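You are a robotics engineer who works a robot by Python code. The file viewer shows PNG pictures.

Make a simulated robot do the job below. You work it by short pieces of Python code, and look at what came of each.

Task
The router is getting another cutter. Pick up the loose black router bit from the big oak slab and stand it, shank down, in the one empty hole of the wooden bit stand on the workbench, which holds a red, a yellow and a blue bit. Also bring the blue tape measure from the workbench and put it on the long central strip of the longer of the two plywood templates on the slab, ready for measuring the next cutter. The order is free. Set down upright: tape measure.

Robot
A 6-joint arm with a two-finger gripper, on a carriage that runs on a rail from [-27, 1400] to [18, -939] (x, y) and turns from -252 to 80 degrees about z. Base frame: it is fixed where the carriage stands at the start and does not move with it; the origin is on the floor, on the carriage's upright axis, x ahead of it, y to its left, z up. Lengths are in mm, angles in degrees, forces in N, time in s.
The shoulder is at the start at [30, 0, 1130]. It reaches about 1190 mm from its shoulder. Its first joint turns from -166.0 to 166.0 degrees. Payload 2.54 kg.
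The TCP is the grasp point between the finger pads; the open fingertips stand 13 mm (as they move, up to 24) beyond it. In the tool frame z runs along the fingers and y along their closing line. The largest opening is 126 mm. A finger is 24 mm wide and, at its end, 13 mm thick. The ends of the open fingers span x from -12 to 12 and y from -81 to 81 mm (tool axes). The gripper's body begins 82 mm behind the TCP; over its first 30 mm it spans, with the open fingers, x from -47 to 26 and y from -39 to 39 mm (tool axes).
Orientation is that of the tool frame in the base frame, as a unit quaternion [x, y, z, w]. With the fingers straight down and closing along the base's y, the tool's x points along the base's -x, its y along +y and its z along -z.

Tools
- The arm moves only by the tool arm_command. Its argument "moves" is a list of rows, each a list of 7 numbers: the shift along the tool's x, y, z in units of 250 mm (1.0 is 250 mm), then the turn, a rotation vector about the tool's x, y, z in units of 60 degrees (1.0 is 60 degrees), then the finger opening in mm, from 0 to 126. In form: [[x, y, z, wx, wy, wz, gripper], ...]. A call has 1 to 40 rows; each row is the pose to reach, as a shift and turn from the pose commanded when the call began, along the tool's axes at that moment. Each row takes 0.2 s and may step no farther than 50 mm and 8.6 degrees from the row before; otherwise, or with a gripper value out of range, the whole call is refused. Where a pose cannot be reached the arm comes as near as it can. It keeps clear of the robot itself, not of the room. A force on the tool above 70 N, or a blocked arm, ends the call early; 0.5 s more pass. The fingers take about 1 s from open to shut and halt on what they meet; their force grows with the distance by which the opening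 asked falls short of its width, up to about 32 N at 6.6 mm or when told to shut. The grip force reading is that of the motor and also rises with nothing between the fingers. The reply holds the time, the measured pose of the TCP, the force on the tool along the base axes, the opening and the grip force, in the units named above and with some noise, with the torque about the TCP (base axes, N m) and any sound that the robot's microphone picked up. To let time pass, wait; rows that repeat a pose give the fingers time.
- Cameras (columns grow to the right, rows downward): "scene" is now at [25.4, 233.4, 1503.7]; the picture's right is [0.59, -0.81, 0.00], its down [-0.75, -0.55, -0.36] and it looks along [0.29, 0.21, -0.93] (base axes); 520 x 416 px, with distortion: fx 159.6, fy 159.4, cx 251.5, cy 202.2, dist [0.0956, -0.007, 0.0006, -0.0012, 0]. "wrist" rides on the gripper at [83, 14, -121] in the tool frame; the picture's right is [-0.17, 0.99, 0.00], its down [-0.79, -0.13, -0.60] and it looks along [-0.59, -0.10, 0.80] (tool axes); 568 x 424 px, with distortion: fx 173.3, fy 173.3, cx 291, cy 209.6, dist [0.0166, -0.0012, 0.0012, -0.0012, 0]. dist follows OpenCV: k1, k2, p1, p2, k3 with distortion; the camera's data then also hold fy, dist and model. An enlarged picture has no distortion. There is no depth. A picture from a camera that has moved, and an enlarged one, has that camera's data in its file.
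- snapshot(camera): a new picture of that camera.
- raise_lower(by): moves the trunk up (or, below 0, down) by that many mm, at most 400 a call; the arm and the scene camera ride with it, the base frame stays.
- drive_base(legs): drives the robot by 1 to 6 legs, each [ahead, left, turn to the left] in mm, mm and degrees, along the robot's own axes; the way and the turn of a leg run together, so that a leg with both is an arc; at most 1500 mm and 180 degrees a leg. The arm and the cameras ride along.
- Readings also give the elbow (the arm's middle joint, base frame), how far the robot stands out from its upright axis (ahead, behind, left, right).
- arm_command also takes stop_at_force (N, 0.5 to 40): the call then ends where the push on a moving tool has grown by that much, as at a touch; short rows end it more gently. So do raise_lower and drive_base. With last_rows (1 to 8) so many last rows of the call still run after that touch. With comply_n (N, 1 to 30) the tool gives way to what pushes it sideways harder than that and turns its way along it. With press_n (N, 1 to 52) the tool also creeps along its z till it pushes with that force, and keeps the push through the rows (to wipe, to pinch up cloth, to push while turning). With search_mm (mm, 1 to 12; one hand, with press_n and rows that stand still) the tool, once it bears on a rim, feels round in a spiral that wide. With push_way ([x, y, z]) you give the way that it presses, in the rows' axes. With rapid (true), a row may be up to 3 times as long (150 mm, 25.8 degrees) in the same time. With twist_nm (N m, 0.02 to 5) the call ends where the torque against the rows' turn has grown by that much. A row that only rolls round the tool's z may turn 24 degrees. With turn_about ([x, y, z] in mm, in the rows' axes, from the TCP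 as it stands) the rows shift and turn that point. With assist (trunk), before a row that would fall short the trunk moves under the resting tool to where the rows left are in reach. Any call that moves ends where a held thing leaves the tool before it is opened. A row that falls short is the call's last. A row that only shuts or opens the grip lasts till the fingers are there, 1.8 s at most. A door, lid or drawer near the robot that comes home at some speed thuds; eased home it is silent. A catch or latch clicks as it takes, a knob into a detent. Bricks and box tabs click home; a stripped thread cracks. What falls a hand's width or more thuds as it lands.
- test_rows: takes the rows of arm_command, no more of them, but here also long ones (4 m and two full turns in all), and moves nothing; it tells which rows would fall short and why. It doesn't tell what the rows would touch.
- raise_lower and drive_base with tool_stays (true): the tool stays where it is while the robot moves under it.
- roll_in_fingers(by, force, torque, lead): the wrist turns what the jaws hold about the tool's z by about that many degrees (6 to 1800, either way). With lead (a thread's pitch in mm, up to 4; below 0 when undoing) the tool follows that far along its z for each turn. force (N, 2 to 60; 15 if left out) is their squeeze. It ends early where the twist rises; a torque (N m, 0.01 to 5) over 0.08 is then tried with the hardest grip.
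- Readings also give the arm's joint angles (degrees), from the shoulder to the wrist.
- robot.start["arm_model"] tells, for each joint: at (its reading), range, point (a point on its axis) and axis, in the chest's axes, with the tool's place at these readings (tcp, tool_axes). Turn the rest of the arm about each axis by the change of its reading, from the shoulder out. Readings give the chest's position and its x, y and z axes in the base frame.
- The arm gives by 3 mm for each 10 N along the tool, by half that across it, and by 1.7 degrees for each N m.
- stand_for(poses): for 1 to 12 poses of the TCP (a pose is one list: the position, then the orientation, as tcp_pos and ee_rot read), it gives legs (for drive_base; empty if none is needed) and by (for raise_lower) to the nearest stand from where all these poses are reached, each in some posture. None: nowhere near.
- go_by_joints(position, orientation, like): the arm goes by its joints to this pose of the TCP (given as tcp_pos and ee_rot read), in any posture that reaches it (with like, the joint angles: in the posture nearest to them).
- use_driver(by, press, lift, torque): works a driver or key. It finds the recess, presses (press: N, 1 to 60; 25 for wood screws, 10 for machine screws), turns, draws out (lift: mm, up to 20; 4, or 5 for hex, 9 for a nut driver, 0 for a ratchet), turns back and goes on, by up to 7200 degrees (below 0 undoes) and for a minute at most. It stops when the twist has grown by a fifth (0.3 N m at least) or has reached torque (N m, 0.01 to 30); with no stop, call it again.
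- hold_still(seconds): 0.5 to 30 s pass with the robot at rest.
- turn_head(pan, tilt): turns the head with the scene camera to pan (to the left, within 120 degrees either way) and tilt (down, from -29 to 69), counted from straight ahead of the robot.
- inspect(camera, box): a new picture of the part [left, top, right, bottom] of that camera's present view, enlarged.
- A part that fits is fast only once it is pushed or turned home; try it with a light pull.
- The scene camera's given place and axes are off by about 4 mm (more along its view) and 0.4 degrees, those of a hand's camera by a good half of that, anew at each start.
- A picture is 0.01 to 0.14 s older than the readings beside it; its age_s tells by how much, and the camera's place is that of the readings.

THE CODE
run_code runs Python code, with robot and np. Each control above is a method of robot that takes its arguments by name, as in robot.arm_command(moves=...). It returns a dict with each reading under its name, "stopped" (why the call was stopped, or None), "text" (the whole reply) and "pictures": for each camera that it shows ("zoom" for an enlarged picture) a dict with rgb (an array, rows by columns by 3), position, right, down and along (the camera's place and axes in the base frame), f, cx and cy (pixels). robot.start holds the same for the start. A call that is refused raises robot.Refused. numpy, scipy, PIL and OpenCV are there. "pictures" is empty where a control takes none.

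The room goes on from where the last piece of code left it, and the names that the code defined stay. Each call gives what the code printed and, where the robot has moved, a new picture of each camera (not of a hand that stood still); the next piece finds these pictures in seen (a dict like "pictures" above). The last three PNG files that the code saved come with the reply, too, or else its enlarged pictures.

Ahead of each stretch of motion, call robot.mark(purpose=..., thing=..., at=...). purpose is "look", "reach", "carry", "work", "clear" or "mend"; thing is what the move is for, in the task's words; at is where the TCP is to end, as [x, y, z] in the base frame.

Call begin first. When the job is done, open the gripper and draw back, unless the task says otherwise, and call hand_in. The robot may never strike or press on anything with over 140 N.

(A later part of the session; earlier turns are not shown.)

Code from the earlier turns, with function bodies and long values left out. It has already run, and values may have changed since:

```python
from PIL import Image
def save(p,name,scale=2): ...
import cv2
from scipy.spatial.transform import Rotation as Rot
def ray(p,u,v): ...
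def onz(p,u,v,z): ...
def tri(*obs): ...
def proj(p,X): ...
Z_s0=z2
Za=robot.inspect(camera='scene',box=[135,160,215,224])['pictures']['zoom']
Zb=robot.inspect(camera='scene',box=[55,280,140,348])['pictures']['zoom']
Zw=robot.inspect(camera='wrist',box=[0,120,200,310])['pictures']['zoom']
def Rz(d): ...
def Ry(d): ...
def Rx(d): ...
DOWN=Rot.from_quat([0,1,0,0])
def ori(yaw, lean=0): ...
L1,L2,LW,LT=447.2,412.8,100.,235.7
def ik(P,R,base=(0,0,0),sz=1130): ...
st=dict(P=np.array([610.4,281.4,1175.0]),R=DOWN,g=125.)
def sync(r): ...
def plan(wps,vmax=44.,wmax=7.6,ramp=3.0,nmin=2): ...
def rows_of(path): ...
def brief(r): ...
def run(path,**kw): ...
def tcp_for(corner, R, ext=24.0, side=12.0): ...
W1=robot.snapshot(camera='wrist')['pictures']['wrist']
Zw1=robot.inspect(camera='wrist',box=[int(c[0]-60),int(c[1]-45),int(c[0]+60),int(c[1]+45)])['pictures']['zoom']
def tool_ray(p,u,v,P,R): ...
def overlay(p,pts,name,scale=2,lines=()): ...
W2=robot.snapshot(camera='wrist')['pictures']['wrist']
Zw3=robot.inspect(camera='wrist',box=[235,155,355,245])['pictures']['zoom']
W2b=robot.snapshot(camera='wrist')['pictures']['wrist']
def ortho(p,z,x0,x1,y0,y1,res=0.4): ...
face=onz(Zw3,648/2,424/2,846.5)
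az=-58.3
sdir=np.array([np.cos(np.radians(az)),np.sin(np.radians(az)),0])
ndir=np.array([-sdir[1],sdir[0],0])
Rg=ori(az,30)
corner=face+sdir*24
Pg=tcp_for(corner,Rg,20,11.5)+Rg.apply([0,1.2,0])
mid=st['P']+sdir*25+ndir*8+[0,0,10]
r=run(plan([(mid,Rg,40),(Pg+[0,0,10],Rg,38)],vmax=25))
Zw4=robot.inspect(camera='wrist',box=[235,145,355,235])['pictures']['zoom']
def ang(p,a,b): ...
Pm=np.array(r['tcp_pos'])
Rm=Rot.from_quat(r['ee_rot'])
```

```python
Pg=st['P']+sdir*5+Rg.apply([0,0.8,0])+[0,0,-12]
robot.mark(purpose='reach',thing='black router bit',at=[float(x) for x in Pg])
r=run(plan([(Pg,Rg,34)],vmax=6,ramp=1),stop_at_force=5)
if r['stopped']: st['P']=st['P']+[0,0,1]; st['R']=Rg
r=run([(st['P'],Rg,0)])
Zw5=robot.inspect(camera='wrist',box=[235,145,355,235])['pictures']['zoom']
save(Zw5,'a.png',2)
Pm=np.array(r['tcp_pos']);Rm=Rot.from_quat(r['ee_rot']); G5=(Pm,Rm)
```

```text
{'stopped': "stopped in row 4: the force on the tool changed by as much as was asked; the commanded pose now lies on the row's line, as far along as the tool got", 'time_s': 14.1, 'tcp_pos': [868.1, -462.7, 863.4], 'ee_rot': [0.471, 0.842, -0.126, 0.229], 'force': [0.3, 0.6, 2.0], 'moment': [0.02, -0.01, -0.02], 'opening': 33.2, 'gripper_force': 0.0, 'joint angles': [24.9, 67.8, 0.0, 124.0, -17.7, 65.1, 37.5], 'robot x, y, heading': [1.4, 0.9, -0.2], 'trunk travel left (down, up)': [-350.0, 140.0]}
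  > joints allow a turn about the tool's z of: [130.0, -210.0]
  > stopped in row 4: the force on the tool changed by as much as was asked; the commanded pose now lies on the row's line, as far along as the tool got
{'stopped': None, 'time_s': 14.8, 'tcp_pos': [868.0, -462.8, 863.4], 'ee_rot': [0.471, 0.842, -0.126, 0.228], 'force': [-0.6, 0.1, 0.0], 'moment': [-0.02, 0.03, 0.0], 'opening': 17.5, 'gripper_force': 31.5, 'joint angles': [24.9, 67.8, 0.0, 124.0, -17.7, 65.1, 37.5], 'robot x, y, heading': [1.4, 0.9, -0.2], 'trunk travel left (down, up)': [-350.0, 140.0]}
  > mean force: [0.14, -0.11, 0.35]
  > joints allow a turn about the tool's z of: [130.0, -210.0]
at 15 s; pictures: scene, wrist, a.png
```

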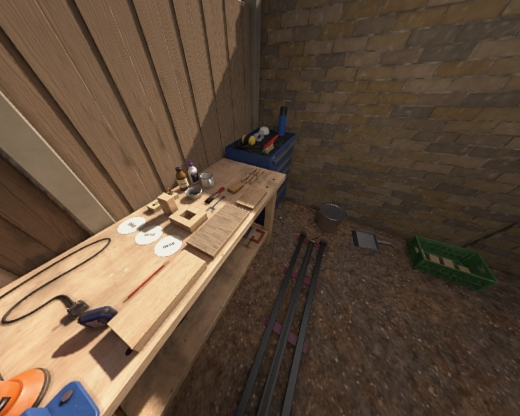

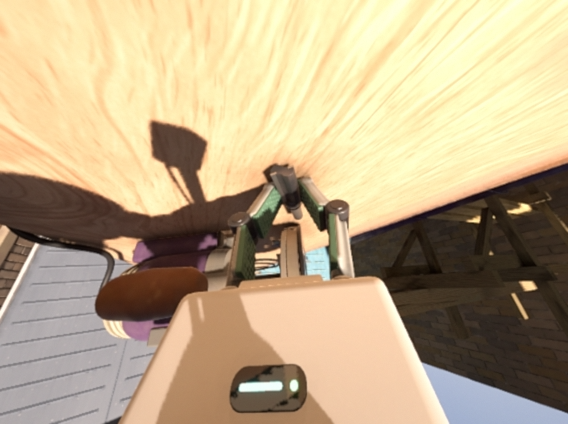

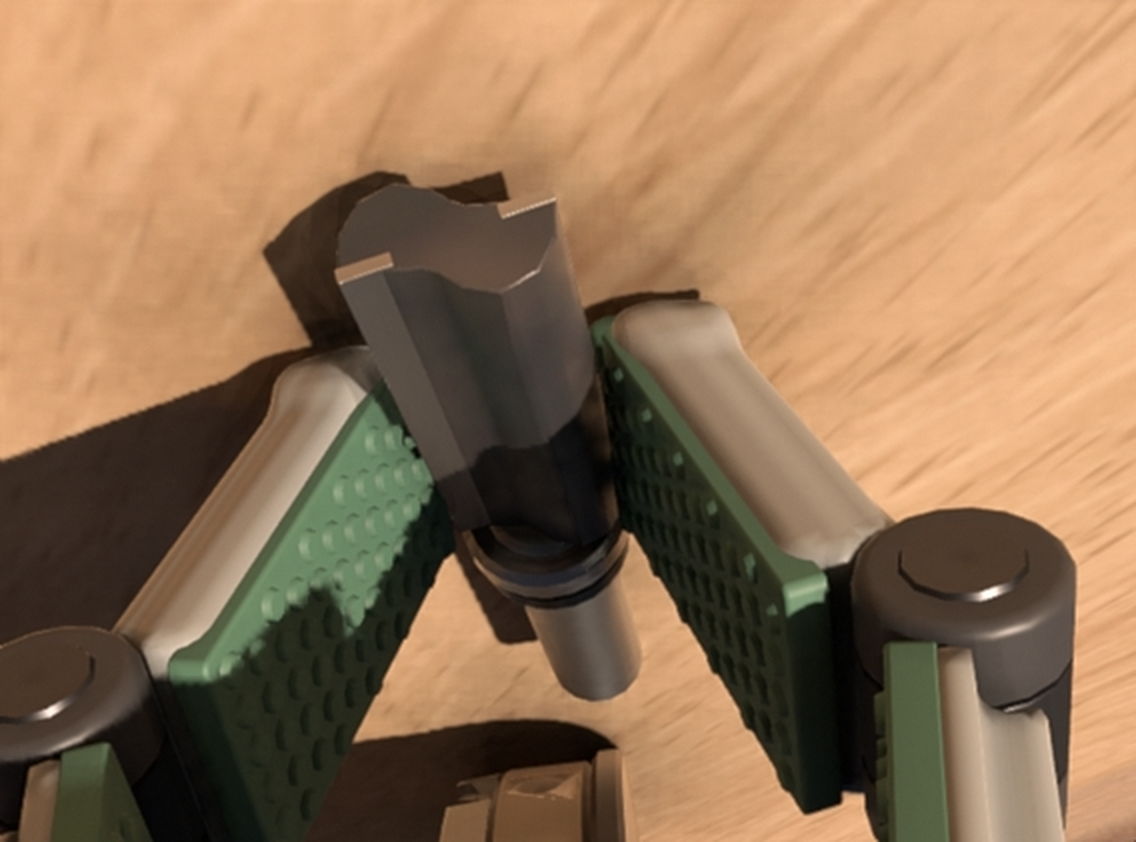

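```python
def fk(q,base=(0,0,0),sz=1130):
    q1,q2,q3,q4,q5,q6=q
    rr=L1*np.sin(np.radians(q2))+L2*np.sin(np.radians(q3))+LW; z=L1*np.cos(np.radians(q2))+L2*np.cos(np.radians(q3))
    W=Rz(-q1).apply([rr,0,z])+[30,0,0]
    R=Rz(-q1)*Rot.from_euler('XYX',[q4,q5,q6],degrees=True)*(Ry(-90)*DOWN)
    B=Rz(base[2]); return B.apply(W+LT*R.apply([0,0,1]))+[base[0],base[1],sz],B*R
print(fk(ik(st['P'],Rg))[0],st['P'])
Pl=st['P']+[0,0,90]-sdir*25
robot.mark(purpose='carry',thing='black router bit',at=[float(x) for x in Pl])
r=run(plan([(st['P']+[0,0,30]-sdir*2,Rg,0),(Pl,Rg,0)],vmax=30))
Zw6=robot.inspect(camera='wrist',box=[235,145,355,235])['pictures']['zoom']
save(Zw6,'a.png',2)
G6=(np.array(r['tcp_pos']),Rot.from_quat(r['ee_rot']))
```

```text
[ 868.1 -462.7  864.4] [ 868.1 -462.7  864.4]
{'stopped': None, 'time_s': 16.8, 'tcp_pos': [856.2, -440.9, 953.8], 'ee_rot': [0.471, 0.842, -0.126, 0.229], 'force': [0.1, 0.3, -0.2], 'moment': [0.0, 0.0, 0.02], 'opening': 17.5, 'gripper_force': 31.9, 'joint angles': [24.0, 58.1, 0.0, 120.3, -18.1, 65.4, 38.4], 'robot x, y, heading': [1.4, 0.9, -0.2], 'trunk travel left (down, up)': [-350.0, 140.0]}
  > joints allow a turn about the tool's z of: [130.0, -210.0]
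at 17 s; pictures: scene, wrist, a.png
```

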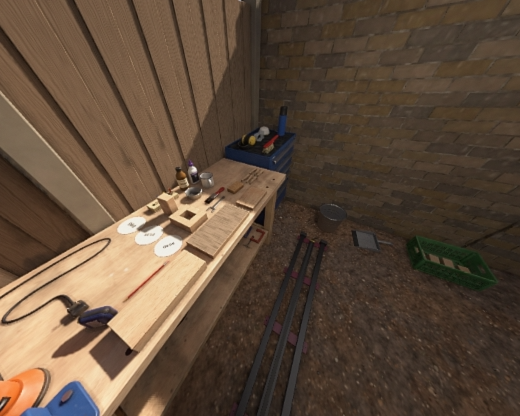

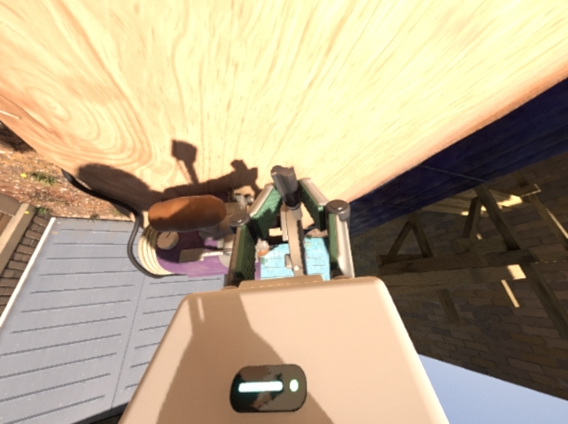

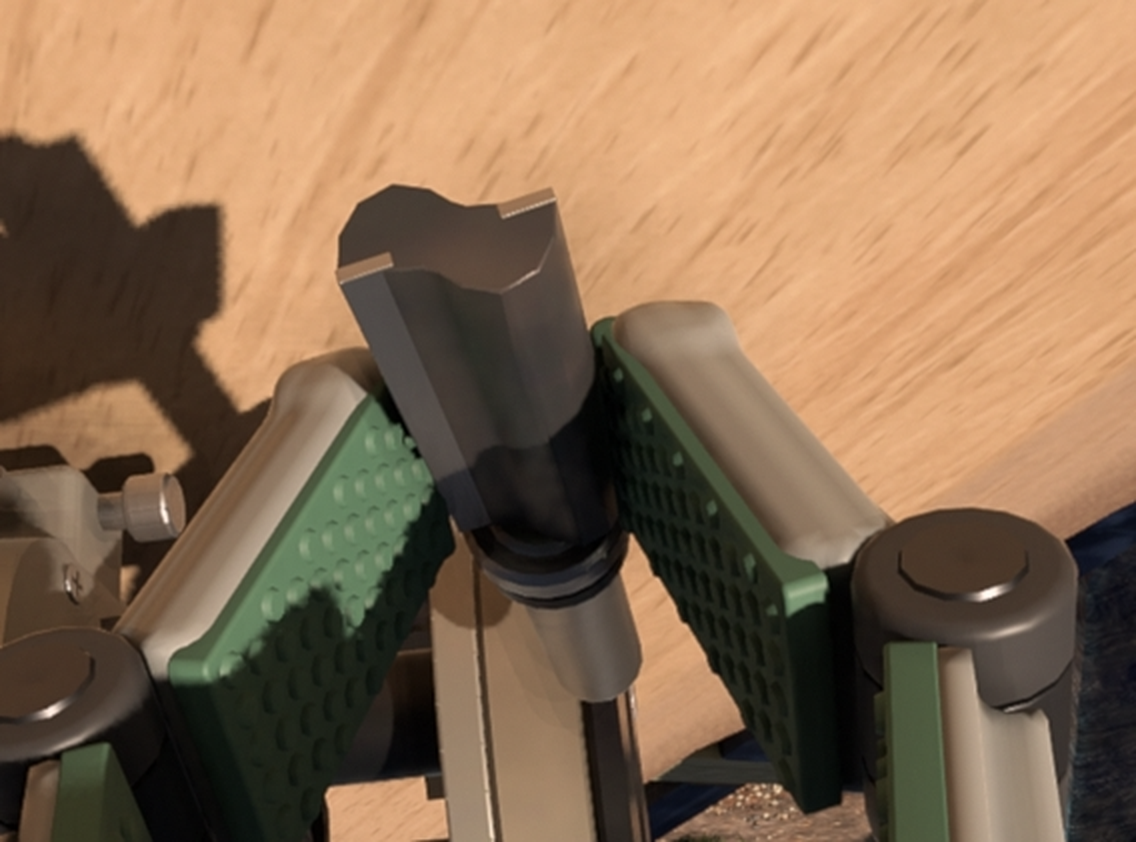

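```python
Rc=ori(-60,60)*Rz(180); Pc=np.array([640,-360,1130.])
qa=ik(st['P'],st['R']); qb=ik(Pc,Rc); print(qa,qb)
def jw(qa,qb,n,g0,g1,base=(0,0,0),sz=1130,lead=1.0):
    out=[]
    for k in range(1,n+1):
        u=k/n; w=np.r_[[1-(1-u)**lead]*3,[u]*3]
        P,R=fk(qa+(qb-qa)*w,base,sz); out.append((P,R,g0+(g1-g0)*u))
    return out
path=plan(jw(qa,qb,10,0,0,lead=1.3),wmax=8.0)
tipT=np.array([-58,0,58.])
for P,R,g in path[::3]: print(P,P+R.apply(tipT),ik(P,R))
print(len(path),robot.test_rows(moves=rows_of(path))['text'])
Rins=ori(120,60)*Rz(180)
q=[float(x) for x in Rins.as_quat()]
print(robot.stand_for(poses=[[-1018,648,880]+q,[-1018,648,1000]+q])['text'])
```

```text
[ 24.1  58.  120.3 -18.   65.6  38.1] [  19.8   20.6  136.8  -48.2   48.6 -120.6]
[ 853.8 -441.   955.8] [ 896.3 -507.9  934.8] [ 24.1  57.8 120.4 -18.2  65.5  37.2]
[ 831.1 -432.   982.5] [ 888.3 -487.7  964. ] [ 23.5  52.5 122.7 -21.5  63.6  19.8]
[ 801.8 -420.4 1011.6] [ 870.7 -459.4  990.4] [ 22.8  46.6 125.3 -25.4  61.4  -0.7]
[ 770.7 -408.4 1038. ] [ 844.  -430.2 1008.4] [ 22.2  41.  127.8 -29.3  59.2 -21.2]
[ 738.9 -396.3 1061.6] [ 809.  -404.  1019.5] [ 21.6  35.7 130.1 -33.1  57.  -41.6]
[ 707.8 -384.5 1082.4] [ 767.6 -384.1 1026.3] [ 21.   30.9 132.3 -37.   54.8 -62. ]
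[ 678.7 -373.6 1100.9] [ 723.2 -372.7 1031.9] [ 20.5  26.5 134.2 -40.9  52.7 -82.3]
[ 653.7 -364.3 1117.1] [ 680.3 -370.8 1039.8] [  20.1   22.8  135.8  -44.7   50.5 -102.6]
[ 640.5 -360.1 1129.4] [ 651.8 -377.8 1050.1] [  19.8   20.7  136.7  -48.    48.7 -119.7]
26 every row is in reach
legs: [[-9.7, 503.1, 0.0], [0.0, 0.0, -90.0]]
by: -100.0
at 17 s; pictures: scene, wrist
```

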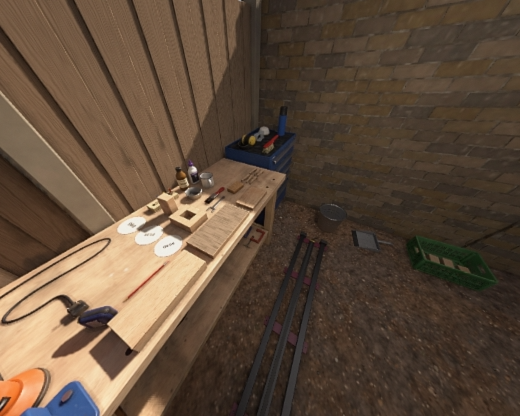

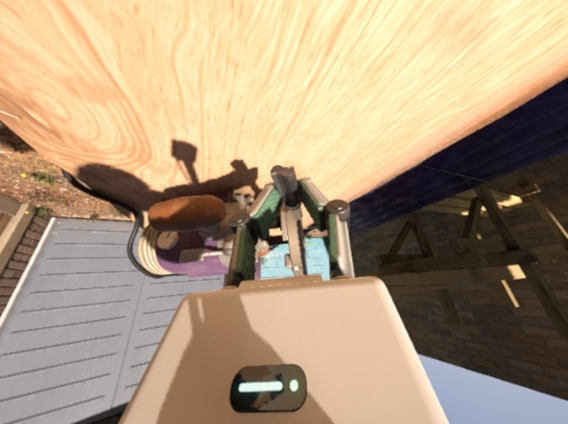

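```python
baseB=(-9.5,490,-155)
qb=ik([-720,650,1170],Rins,baseB); print(qb)
path=plan(jw(qa,qb,10,0,0,lead=1.3),wmax=8.0)
print(len(path),robot.test_rows(moves=rows_of(path))['text'])
robot.mark(purpose='carry',thing='black router bit',at=[-720,650,1170])
r=run(path)
if not r['stopped']:
    r=robot.drive_base(legs=[[-9.5,490,0],[0,0,-155]]); brief(r); sync(r)
    print(list(r['pictures']))
```

```text
[  24.6   21.   129.   -56.4   64.7 -105.9]
24 every row is in reach
{'stopped': None, 'time_s': 22.1, 'tcp_pos': [578.1, -443.7, 1168.9], 'ee_rot': [0.638, -0.587, 0.369, 0.337], 'force': [0.2, 0.3, -1.2], 'moment': [0.01, 0.01, 0.02], 'opening': 17.5, 'gripper_force': 32.0, 'joint angles': [24.4, 21.2, 0.0, 128.9, -56.4, 65.0, -105.5], 'robot x, y, heading': [1.4, 0.9, -0.2], 'trunk travel left (down, up)': [-350.0, 140.0]}
  > joints allow a turn about the tool's z of: [270.0, -60.0]
{'stopped': None, 'time_s': 31.1, 'tcp_pos': [-728.4, 616.6, 1168.3], 'ee_rot': [0.416, 0.761, 0.237, -0.439], 'force': [-0.5, 0.3, -0.6], 'moment': [-0.01, -0.02, 0.0], 'opening': 17.5, 'gripper_force': 31.4, 'joint angles': [24.4, 21.2, 0.0, 129.0, -56.4, 64.9, -105.5], 'robot x, y, heading': [-8.4, 495.1, -151.9], 'trunk travel left (down, up)': [-350.0, 140.0]}
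[]
at 31 s; pictures: scene, wrist
```

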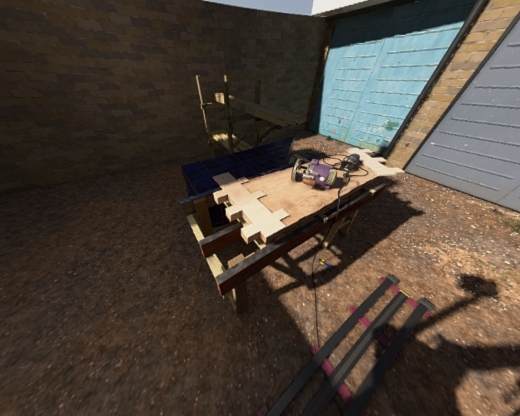

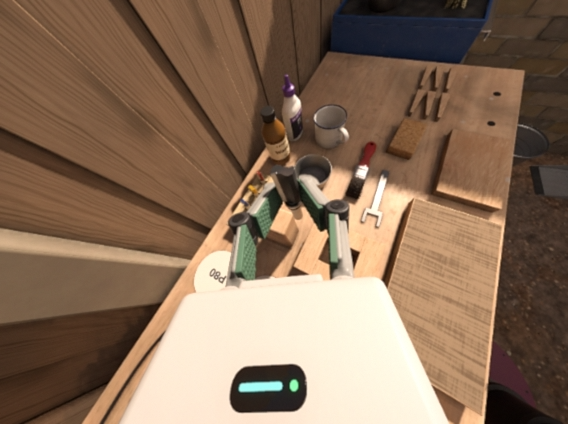

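```python
S3=seen['scene']; W4=seen['wrist']
ZT1=robot.inspect(camera='scene',box=[200,165,310,253])['pictures']['zoom']
ZT2=robot.inspect(camera='scene',box=[335,135,410,195])['pictures']['zoom']
Zw7=robot.inspect(camera='wrist',box=[215,160,295,220])['pictures']['zoom']
save(ZT1,'a.png',2);save(ZT2,'b.png',2);save(Zw7,'c.png',2)
robot.mark(purpose='look',thing='wooden bit stand and blue tape measure',at=[float(x) for x in st['P']])
r=robot.turn_head(pan=-20,tilt=42)
S4=robot.snapshot(camera='scene')['pictures']['scene']
```

```text
at 34 s; pictures: scene, wrist, a.png, b.png, c.png
```

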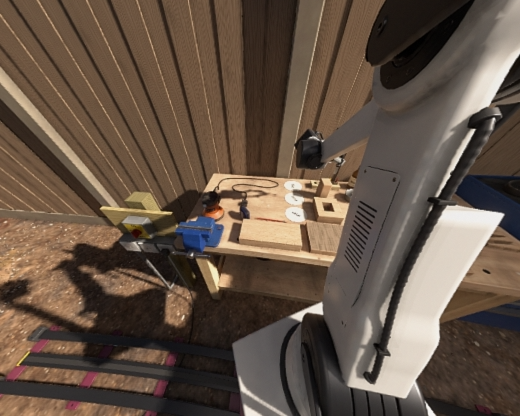

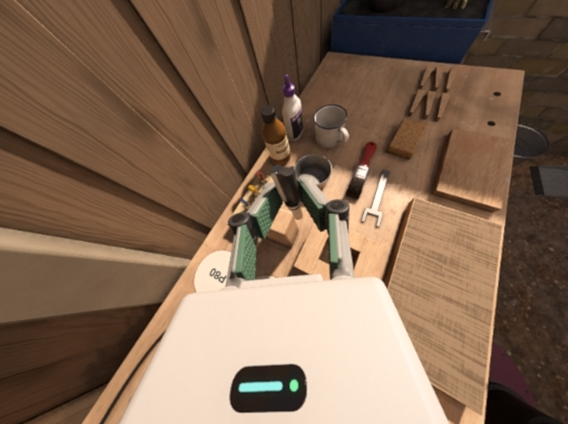

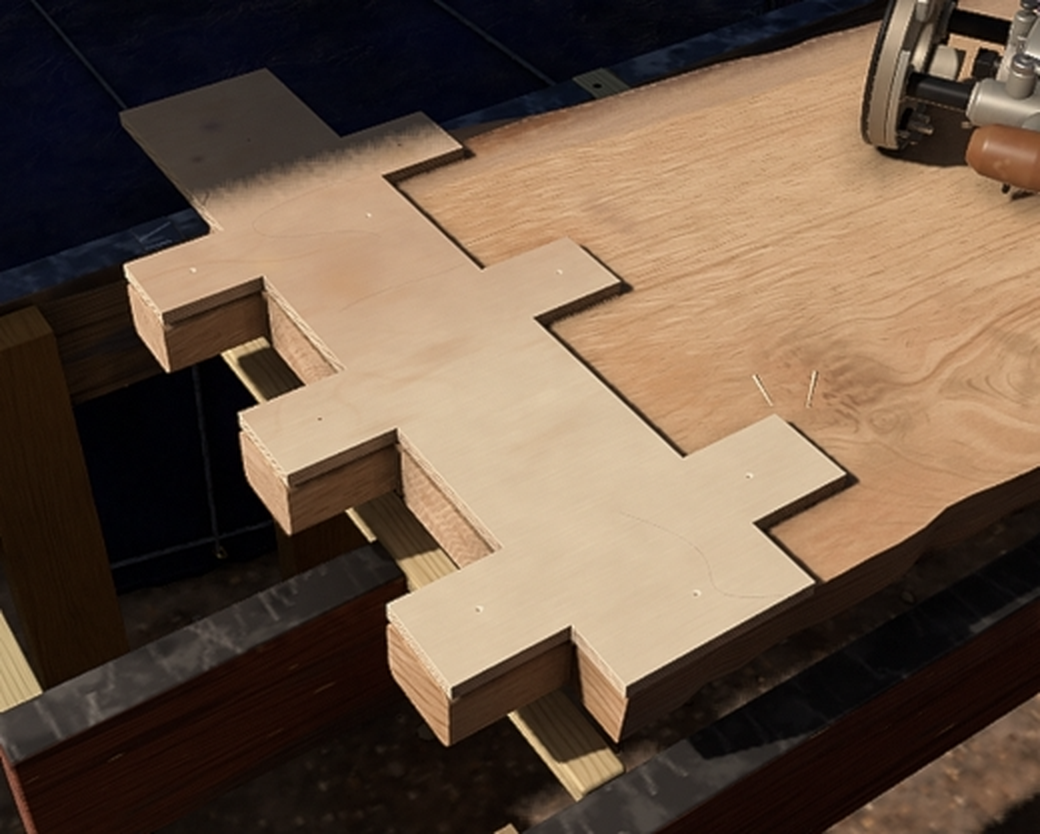

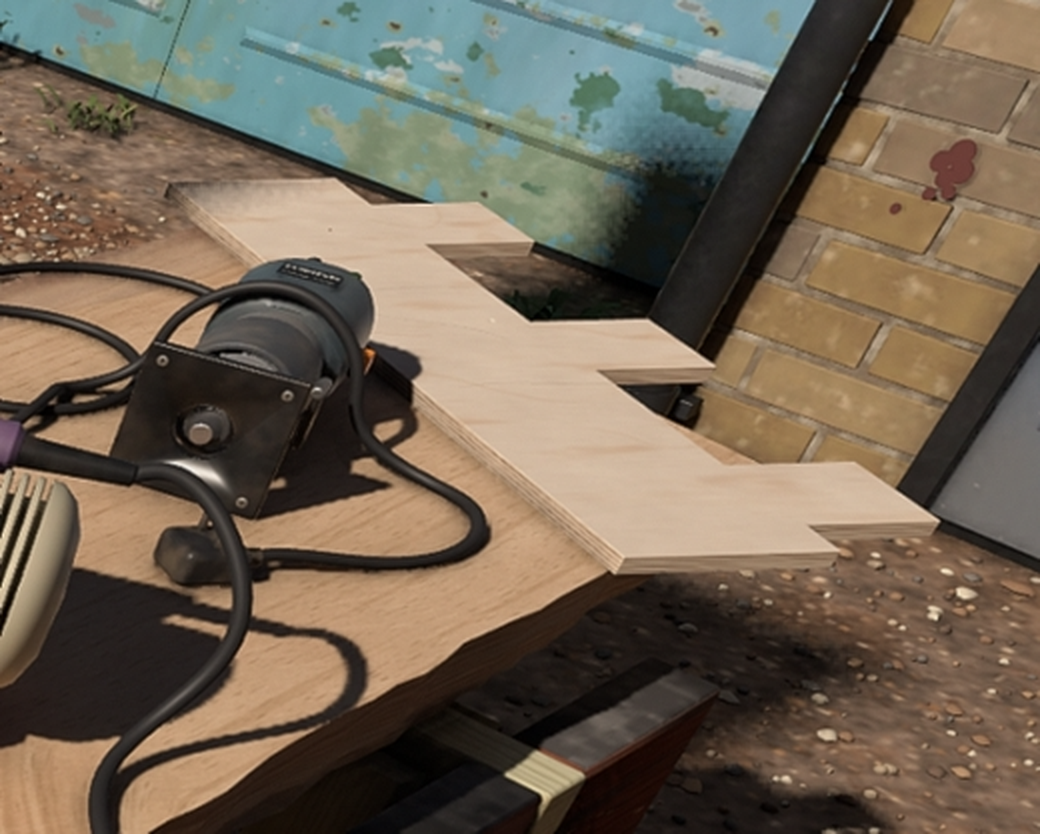

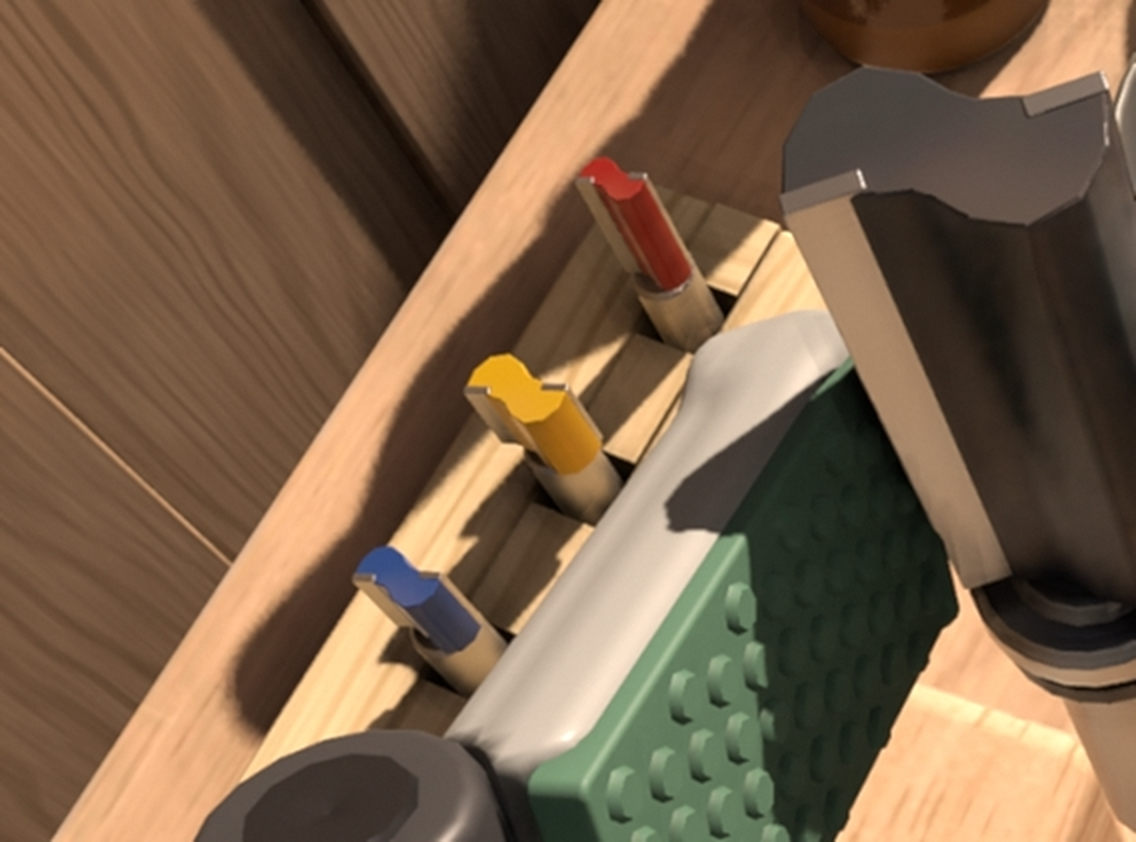

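```python
T1=np.array([onz(ZT1,u/2,v/2,851) for u,v in [(625,690),(816,581),(266,68),(120,113)]]); print(T1,np.linalg.norm(T1[0]-T1[3]),np.linalg.norm(T1[1]-T1[2]))
T2=np.array([onz(ZT2,u/2,v/2,851) for u,v in [(623,557),(838,550),(333,178),(168,183)]]); print(T2,np.linalg.norm(T2[0]-T2[3]),np.linalg.norm(T2[1]-T2[2]))
print(tri((ZT1,816/2,581/2),(Zw,541/2.5,147/2.5)),tri((ZT1,682/2,457/2),(Zw,737/2.5,386/2.5)))
print(proj(S4,[[-1027,664,830],[-630,198,850],st['P']]))
Zs4=robot.inspect(camera='scene',box=[297,165,337,197])['pictures']['zoom']
Zs5=robot.inspect(camera='scene',box=[220,190,270,230])['pictures']['zoom']
Zs6=robot.inspect(camera='scene',box=[318,148,358,180])['pictures']['zoom']
save(Zs4,'a.png',2);save(Zs5,'b.png',2);save(Zs6,'c.png',2)
```

```text
[[ 581.7  -61.7  851. ]
 [ 585.9 -205.6  851. ]
 [1315.6 -195.6  851. ]
 [1312.2  -54.5  851. ]] 730.5333673673291 729.7177182691547
[[  617.3 -1186.1   851. ]
 [  555.  -1300.3   851. ]
 [ 1037.1 -1572.1   851. ]
 [ 1098.4 -1456.1   851. ]] 551.6260999161216 553.4691784015159
(array([ 583.2, -202.3,  848.9]), [4.6, 4.6]) (array([ 711. , -201.3,  847.4]), [4.6, 4.6])
[[317.4 183.9]
 [247.  213.7]
 [337.7 160.7]]
at 34 s; pictures: a.png, b.png, c.png
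```

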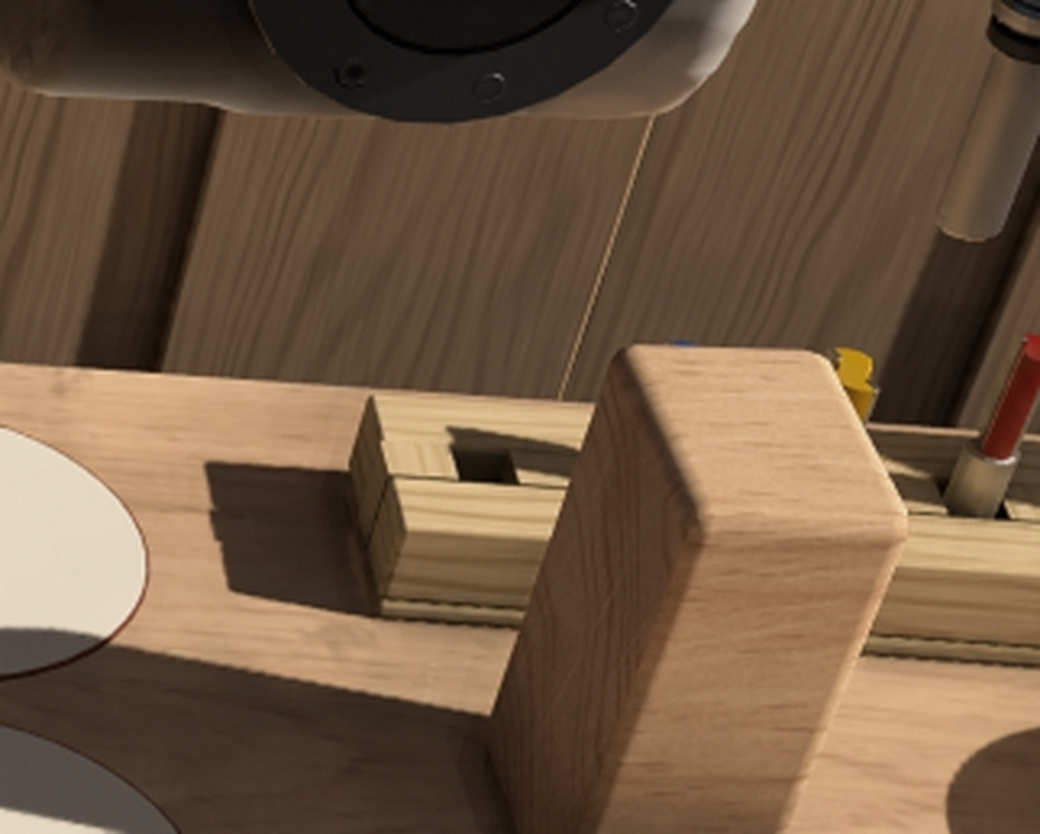

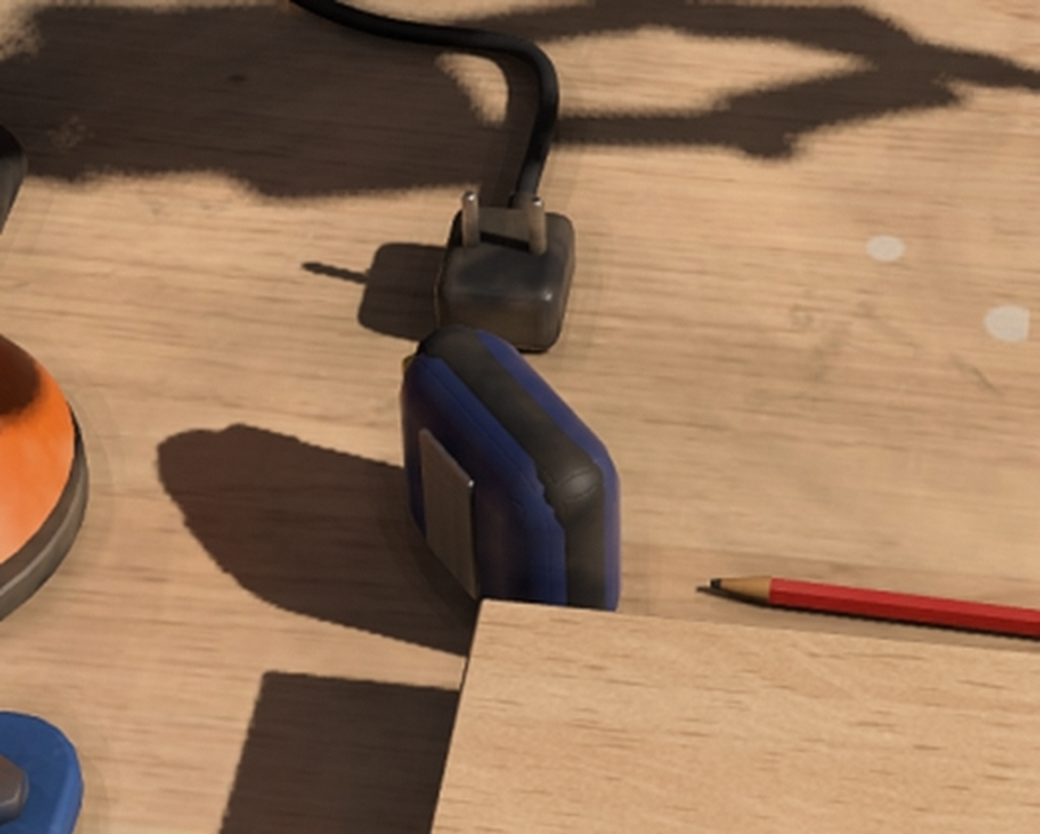

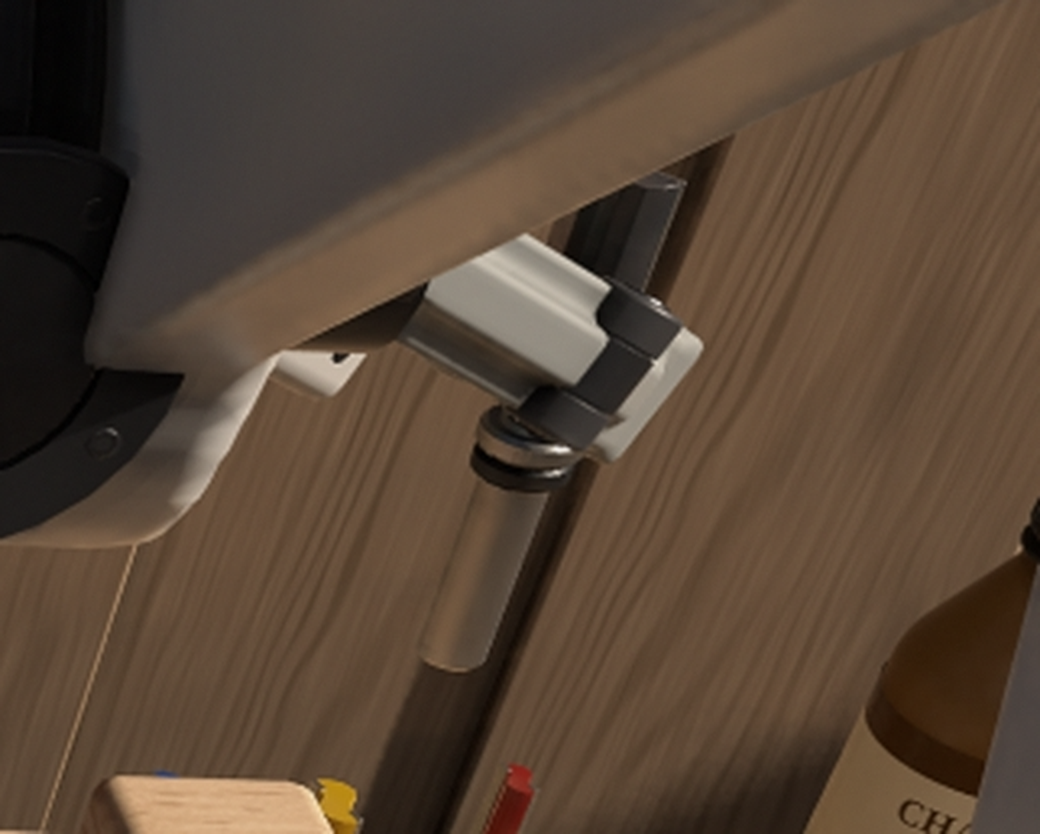

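```python
print('red',tri((Zw7,613/2,177/2),(Zs6,520/2,772/2)),tri((Zw7,613/2,177/2),(Za,430/2,367/2)))
print('yel',tri((Zw7,518/2,388/2),(Zs6,338/2,793/2)))
print('hole',tri((Zs4,485/2,466/2),(Za,244/2,582/2)))
for z in (825,830,835): print(z,np.array([onz(Zs4,u/2,v/2,z) for u,v in [(453,447),(508,449),(518,485),(460,482)]]).tolist().__repr__()[:0],np.array([onz(Zs4,u/2,v/2,z) for u,v in [(453,447),(508,449),(518,485),(460,482)]]).ravel())
Pm,Rm=G5
for z in (845,847,849):
    f=onz(Zw5,446/2,238/2,z); e=onz(Zw5,594/2,662/2,z)
    print(z,Rm.inv().apply(f-Pm),Rm.inv().apply(e-Pm),np.linalg.norm(f-e), np.linalg.norm(onz(Zw5,338/2,283/2,z+2.6)-onz(Zw5,556/2,197/2,z-2.6)))
Zw8=robot.inspect(camera='wrist',box=[235,145,355,235])['pictures']['zoom']
save(Zw8,'a.png',2)
Pm=np.array(r['tcp_pos']);Rm=Rot.from_quat(r['ee_rot'])
e,err=tri((Zw8,594/2,662/2),(Zs6,453/2,655/2)); f,err2=tri((Zw8,446/2,238/2),(Zs6,650/2,178/2))
print(Rm.inv().apply(e-Pm),err,Rm.inv().apply(f-Pm),err2,e-f)
```

```text
red (array([-909.3,  726.9,  965.3]), [0.6, 0.6]) (array([-910. ,  731.1,  962.8]), [3.8, 3.8])
yel (array([-908.1,  687.6,  956.3]), [0.1, 0.1])
hole (array([-861.8,  596.1,  950.3]), [1.5, 1.5])
825  [-1055.8   645.9   825.  -1057.    661.7   825.  -1038.8   661.8   825.
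 -1038.    645.4   825. ]
830  [-1048.3   643.6   830.  -1049.5   659.3   830.  -1031.4   659.4   830.
 -1030.6   643.1   830. ]
835  [-1040.7   641.3   835.  -1041.9   656.9   835.  -1024.    657.    835.
 -1023.2   640.8   835. ]
845 [29.5 -1.4  4.1] [-57.5  -0.   54.8] 100.66821523427585 19.355684866746927
847 [30.9 -1.   1. ] [-54.    0.3  50.4] 98.1825802902196 18.891002528642076
849 [32.2 -0.6 -2.1] [-50.5   0.7  46.1] 95.6969453461635 18.42895400000872
[-54.3  -1.8  51.5] [0.6, 0.6] [30.9 -2.7  3.3] [1.7, 1.7] [  1.   -0.7 -97.9]
at 34 s; pictures: a.png
```

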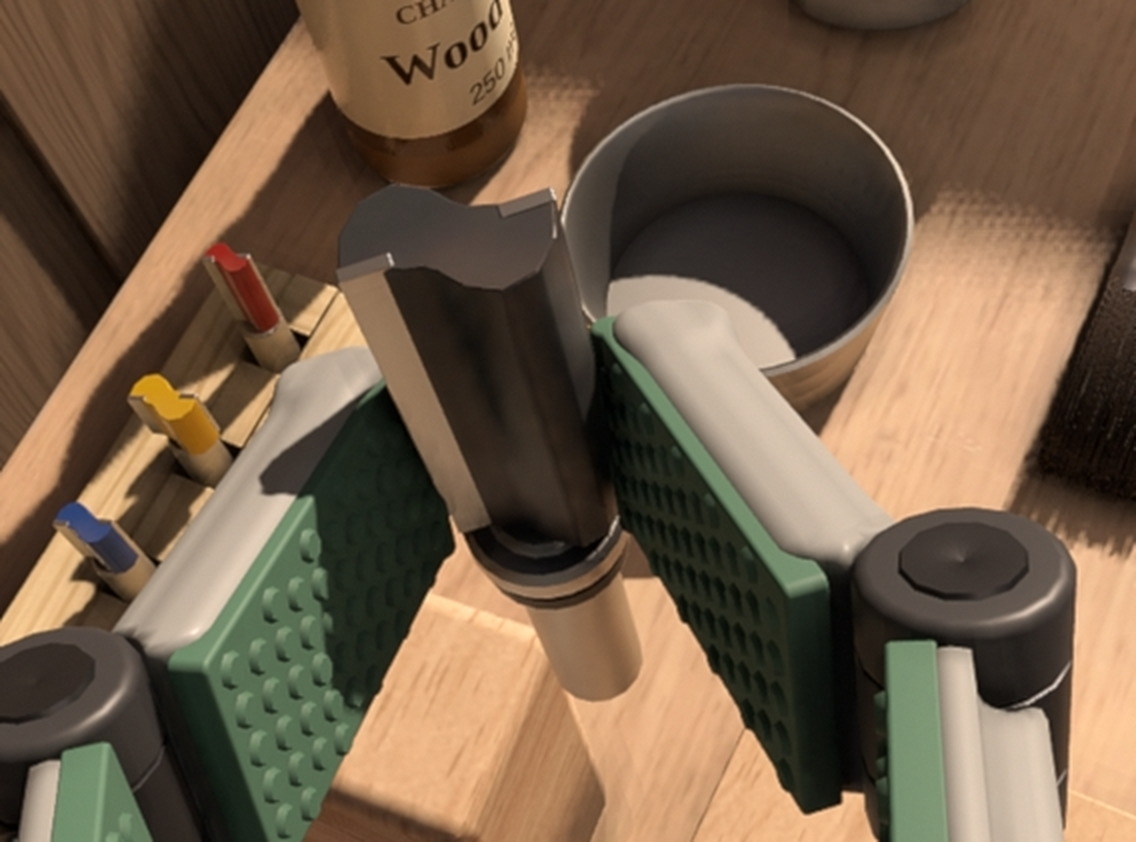

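```python
Zw9=robot.inspect(camera='wrist',box=[185,130,425,310])['pictures']['zoom']
Zs7=robot.inspect(camera='scene',box=[275,165,365,237])['pictures']['zoom']
save(Zw9,'a.png',2.5);save(Zs7,'b.png',2.5)
for z in (945,950,955): print(z,np.array([onz(Zs4,u/2,v/2,z) for u,v in [(453,447),(508,449),(518,485),(460,482)]]).ravel(),onz(Za,244/2,582/2,z))
print('block top',[tri((Zs4,a/2,b/2),(Za,c/2,d/2)) for a,b,c,d in [(625,348,280,490),(705,535,400,538),(905,522,482,475),(820,352,365,434)]])
print('tape',tri((Zs5,575/2,483/2),(Zb,605/2,378/2)),'pencil',tri((Zs5,712/2,584/2),(Zb,775/2,303/2)),'pins',tri((Zs5,470/2,195/2),(Zb,187/2,333/2)),'board',tri((Zs5,483/2,600/2),(Zb,616/2,540/2)))
```

```text
945 [-874.7  590.7  945.  -875.8  603.8  945.  -860.6  603.9  945.  -859.9
  590.2  945. ] [-871.   600.4  945. ]
950 [-867.2  588.4  950.  -868.2  601.4  950.  -853.2  601.5  950.  -852.5
  587.9  950. ] [-864.2  597.7  950. ]
955 [-859.6  586.1  955.  -860.7  599.   955.  -845.8  599.1  955.  -845.1
  585.6  955. ] [-857.4  594.9  955. ]
block top [(array([-784.7,  592.2, 1034.2]), [1.1, 1.1]), (array([-736.7,  604. , 1021.1]), [1.3, 1.3]), (array([-710.6,  630.1, 1045.3]), [0.7, 0.7]), (array([-781.7,  630.1, 1038.3]), [0.6, 0.6])]
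tape (array([-506.3,  227.2,  987.7]), [3.0, 3.0]) pencil (array([-537.5,  255.2,  923.5]), [2.7, 2.7]) pins (array([-621.3,  180.2,  969.8]), [2.4, 2.4]) board (array([-486.6,  208.2,  966. ]), [2.6, 2.6])
at 34 s; pictures: a.png, b.png
```

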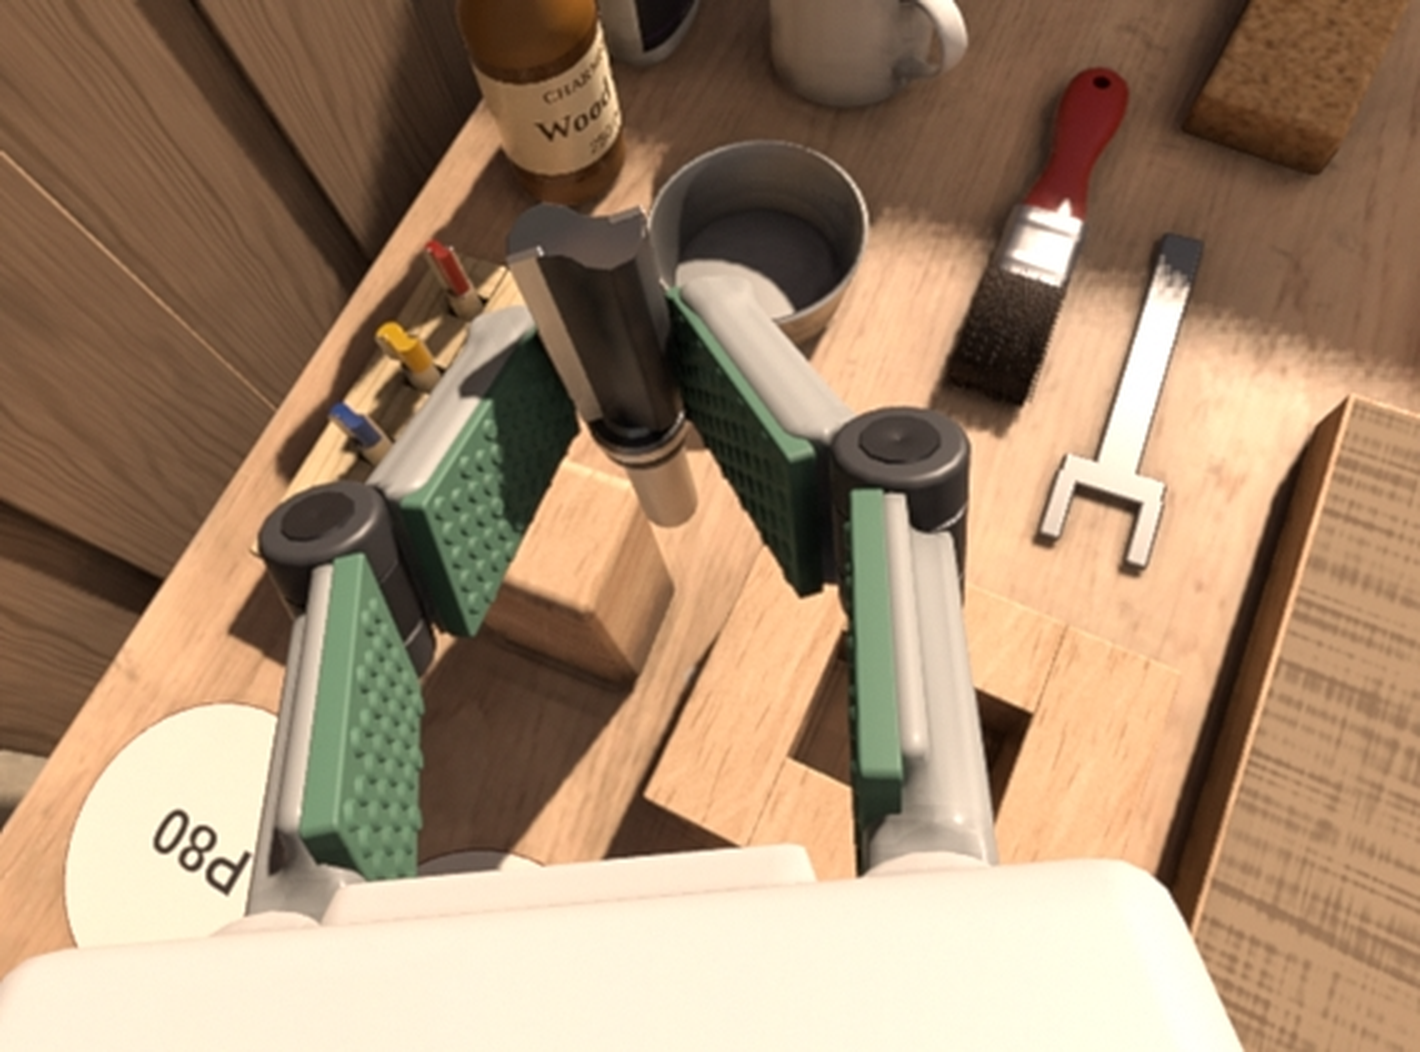

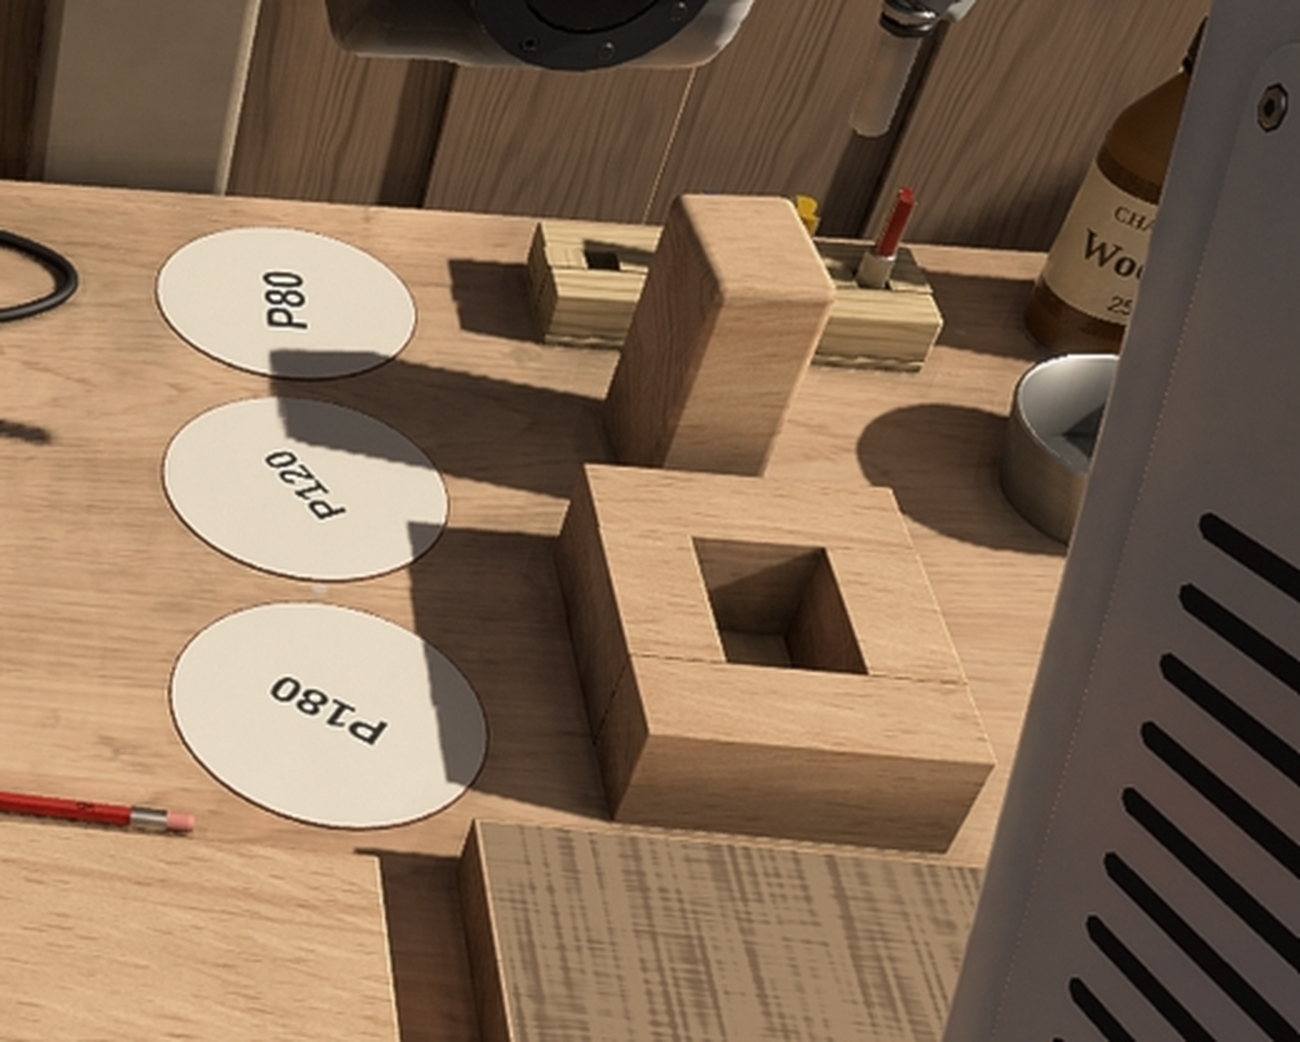

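```python
for n,(a,b,c,d) in dict(mortise=(645,797,585,465),inner=(789,757,693,537),blocktop=(597,617,722,300),P80=(170,830,285,280),standcorner=(252,550,540,224),red=(436,248,905,192),mort2=(1181,668,993,765)).items():
    print(n,tri((Zw9,a/2.5,b/2.5),(Zs7,c/2.5,d/2.5)))
for z in (890,900,910):
    print(z,'disc',np.linalg.norm(onz(Zs7,170/2.5,695/2.5,z)-onz(Zs7,488/2.5,735/2.5,z)),'block foot',onz(Zw9,628/2.5,690/2.5,z),onz(Zw9,675/2.5,590/2.5,z),onz(Zs7,605/2.5,422/2.5,z),'hole',onz(Zs4,485/2,466/2,z+30),'back edge',onz(Zs7,300/2.5,200/2.5,z),onz(Zw9,200/2.5,540/2.5,z))
```

```text
mortise (array([-740.7,  575.9,  931.4]), [0.2, 0.2])
inner (array([-701.8,  611. ,  931.6]), [0.1, 0.1])
blocktop (array([-768.1,  615.2,  997.5]), [0.3, 0.3])
P80 (array([-919.6,  473.6,  884.4]), [0.6, 0.6])
standcorner (array([-941.1,  588. ,  913.2]), [0.6, 0.6])
red (array([-912.7,  728.2,  963.3]), [0.3, 0.3])
mort2 (array([-596.1,  697. ,  928.5]), [0.9, 0.9])
890 disc 119.46700309989394 block foot [-772.3  610.2  890. ] [-773.9  655.6  890. ] [-824.   606.2  890. ] hole [-905.  609.  920.] back edge [-982.   482.5  890. ] [-982.4  582.6  890. ]
900 disc 117.62081235503386 block foot [-770.1  609.2  900. ] [-771.7  653.6  900. ] [-811.   601.8  900. ] hole [-890.1  604.3  930. ] back edge [-966.5  479.9  900. ] [-975.1  582.3  900. ]
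910 disc 115.7746216101739 block foot [-767.9  608.3  910. ] [-769.4  651.5  910. ] [-798.   597.3  910. ] hole [-875.1  599.6  940. ] back edge [-951.   477.4  910. ] [-967.8  582.   910. ]
at 34 s; pictures: none, as the robot has not moved
```

```python
tipT=np.array([-54.2,-0.3,51.]); axT=np.array([-54.2,-0.3,51.])-np.array([31,-1.2,2.]); axT/=np.linalg.norm(axT)
Rins=ori(112,60)*Rz(180)
a=Rins.apply(axT); c=np.cross(a,[0,0,-1]); Rins=Rot.from_rotvec(c)*Rins; print(Rins.apply(axT)*100)
hole=np.array([-911,611,916.])
def tcp_tip(t): return np.array(t,float)-Rins.apply(tipT)
baseB=tuple(r['robot x, y, heading'])
Ph=tcp_tip(hole+[0,0,55])
print(Ph,ik(Ph,Rins,baseB),ik(tcp_tip(hole+[0,0,-26]),Rins,baseB))
path=plan([(tcp_tip([-865,613,1055]),Rins,0),(Ph,Rins,0)],vmax=35)
print(robot.test_rows(moves=rows_of(path))['text'])
robot.mark(purpose='carry',thing='black router bit',at=[float(x) for x in Ph])
r=run(path)
Zh1=robot.inspect(camera='wrist',box=[255,160,345,250])['pictures']['zoom']
Zs8=robot.inspect(camera='scene',box=[297,160,337,192])['pictures']['zoom']
overlay(Zh1,[hole],'a.png',2.5); overlay(Zs8,[hole],'b.png',2)
H1=(np.array(r['tcp_pos']),Rot.from_quat(r['ee_rot']))
```

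```text
[   0.    0. -100.]
[-903.7  595.4 1043.4] [ 22.7  53.1 125.2 -59.   75.4 -98. ] [ 22.7  59.8 131.7 -59.   75.4 -98. ]
every row is in reach
{'stopped': None, 'time_s': 36.9, 'tcp_pos': [-903.5, 597.6, 1041.7], 'ee_rot': [0.485, 0.715, 0.278, -0.42], 'force': [-0.2, 0.0, -1.4], 'moment': [-0.03, -0.03, 0.01], 'opening': 17.5, 'gripper_force': 31.5, 'joint angles': [22.6, 52.9, 0.0, 125.6, -59.3, 75.3, -97.9], 'robot x, y, heading': [-8.4, 495.1, -151.9], 'trunk travel left (down, up)': [-350.0, 140.0]}
  > joints allow a turn about the tool's z of: [270.0, -70.0]
at 37 s; pictures: scene, wrist, a.png, b.png
```

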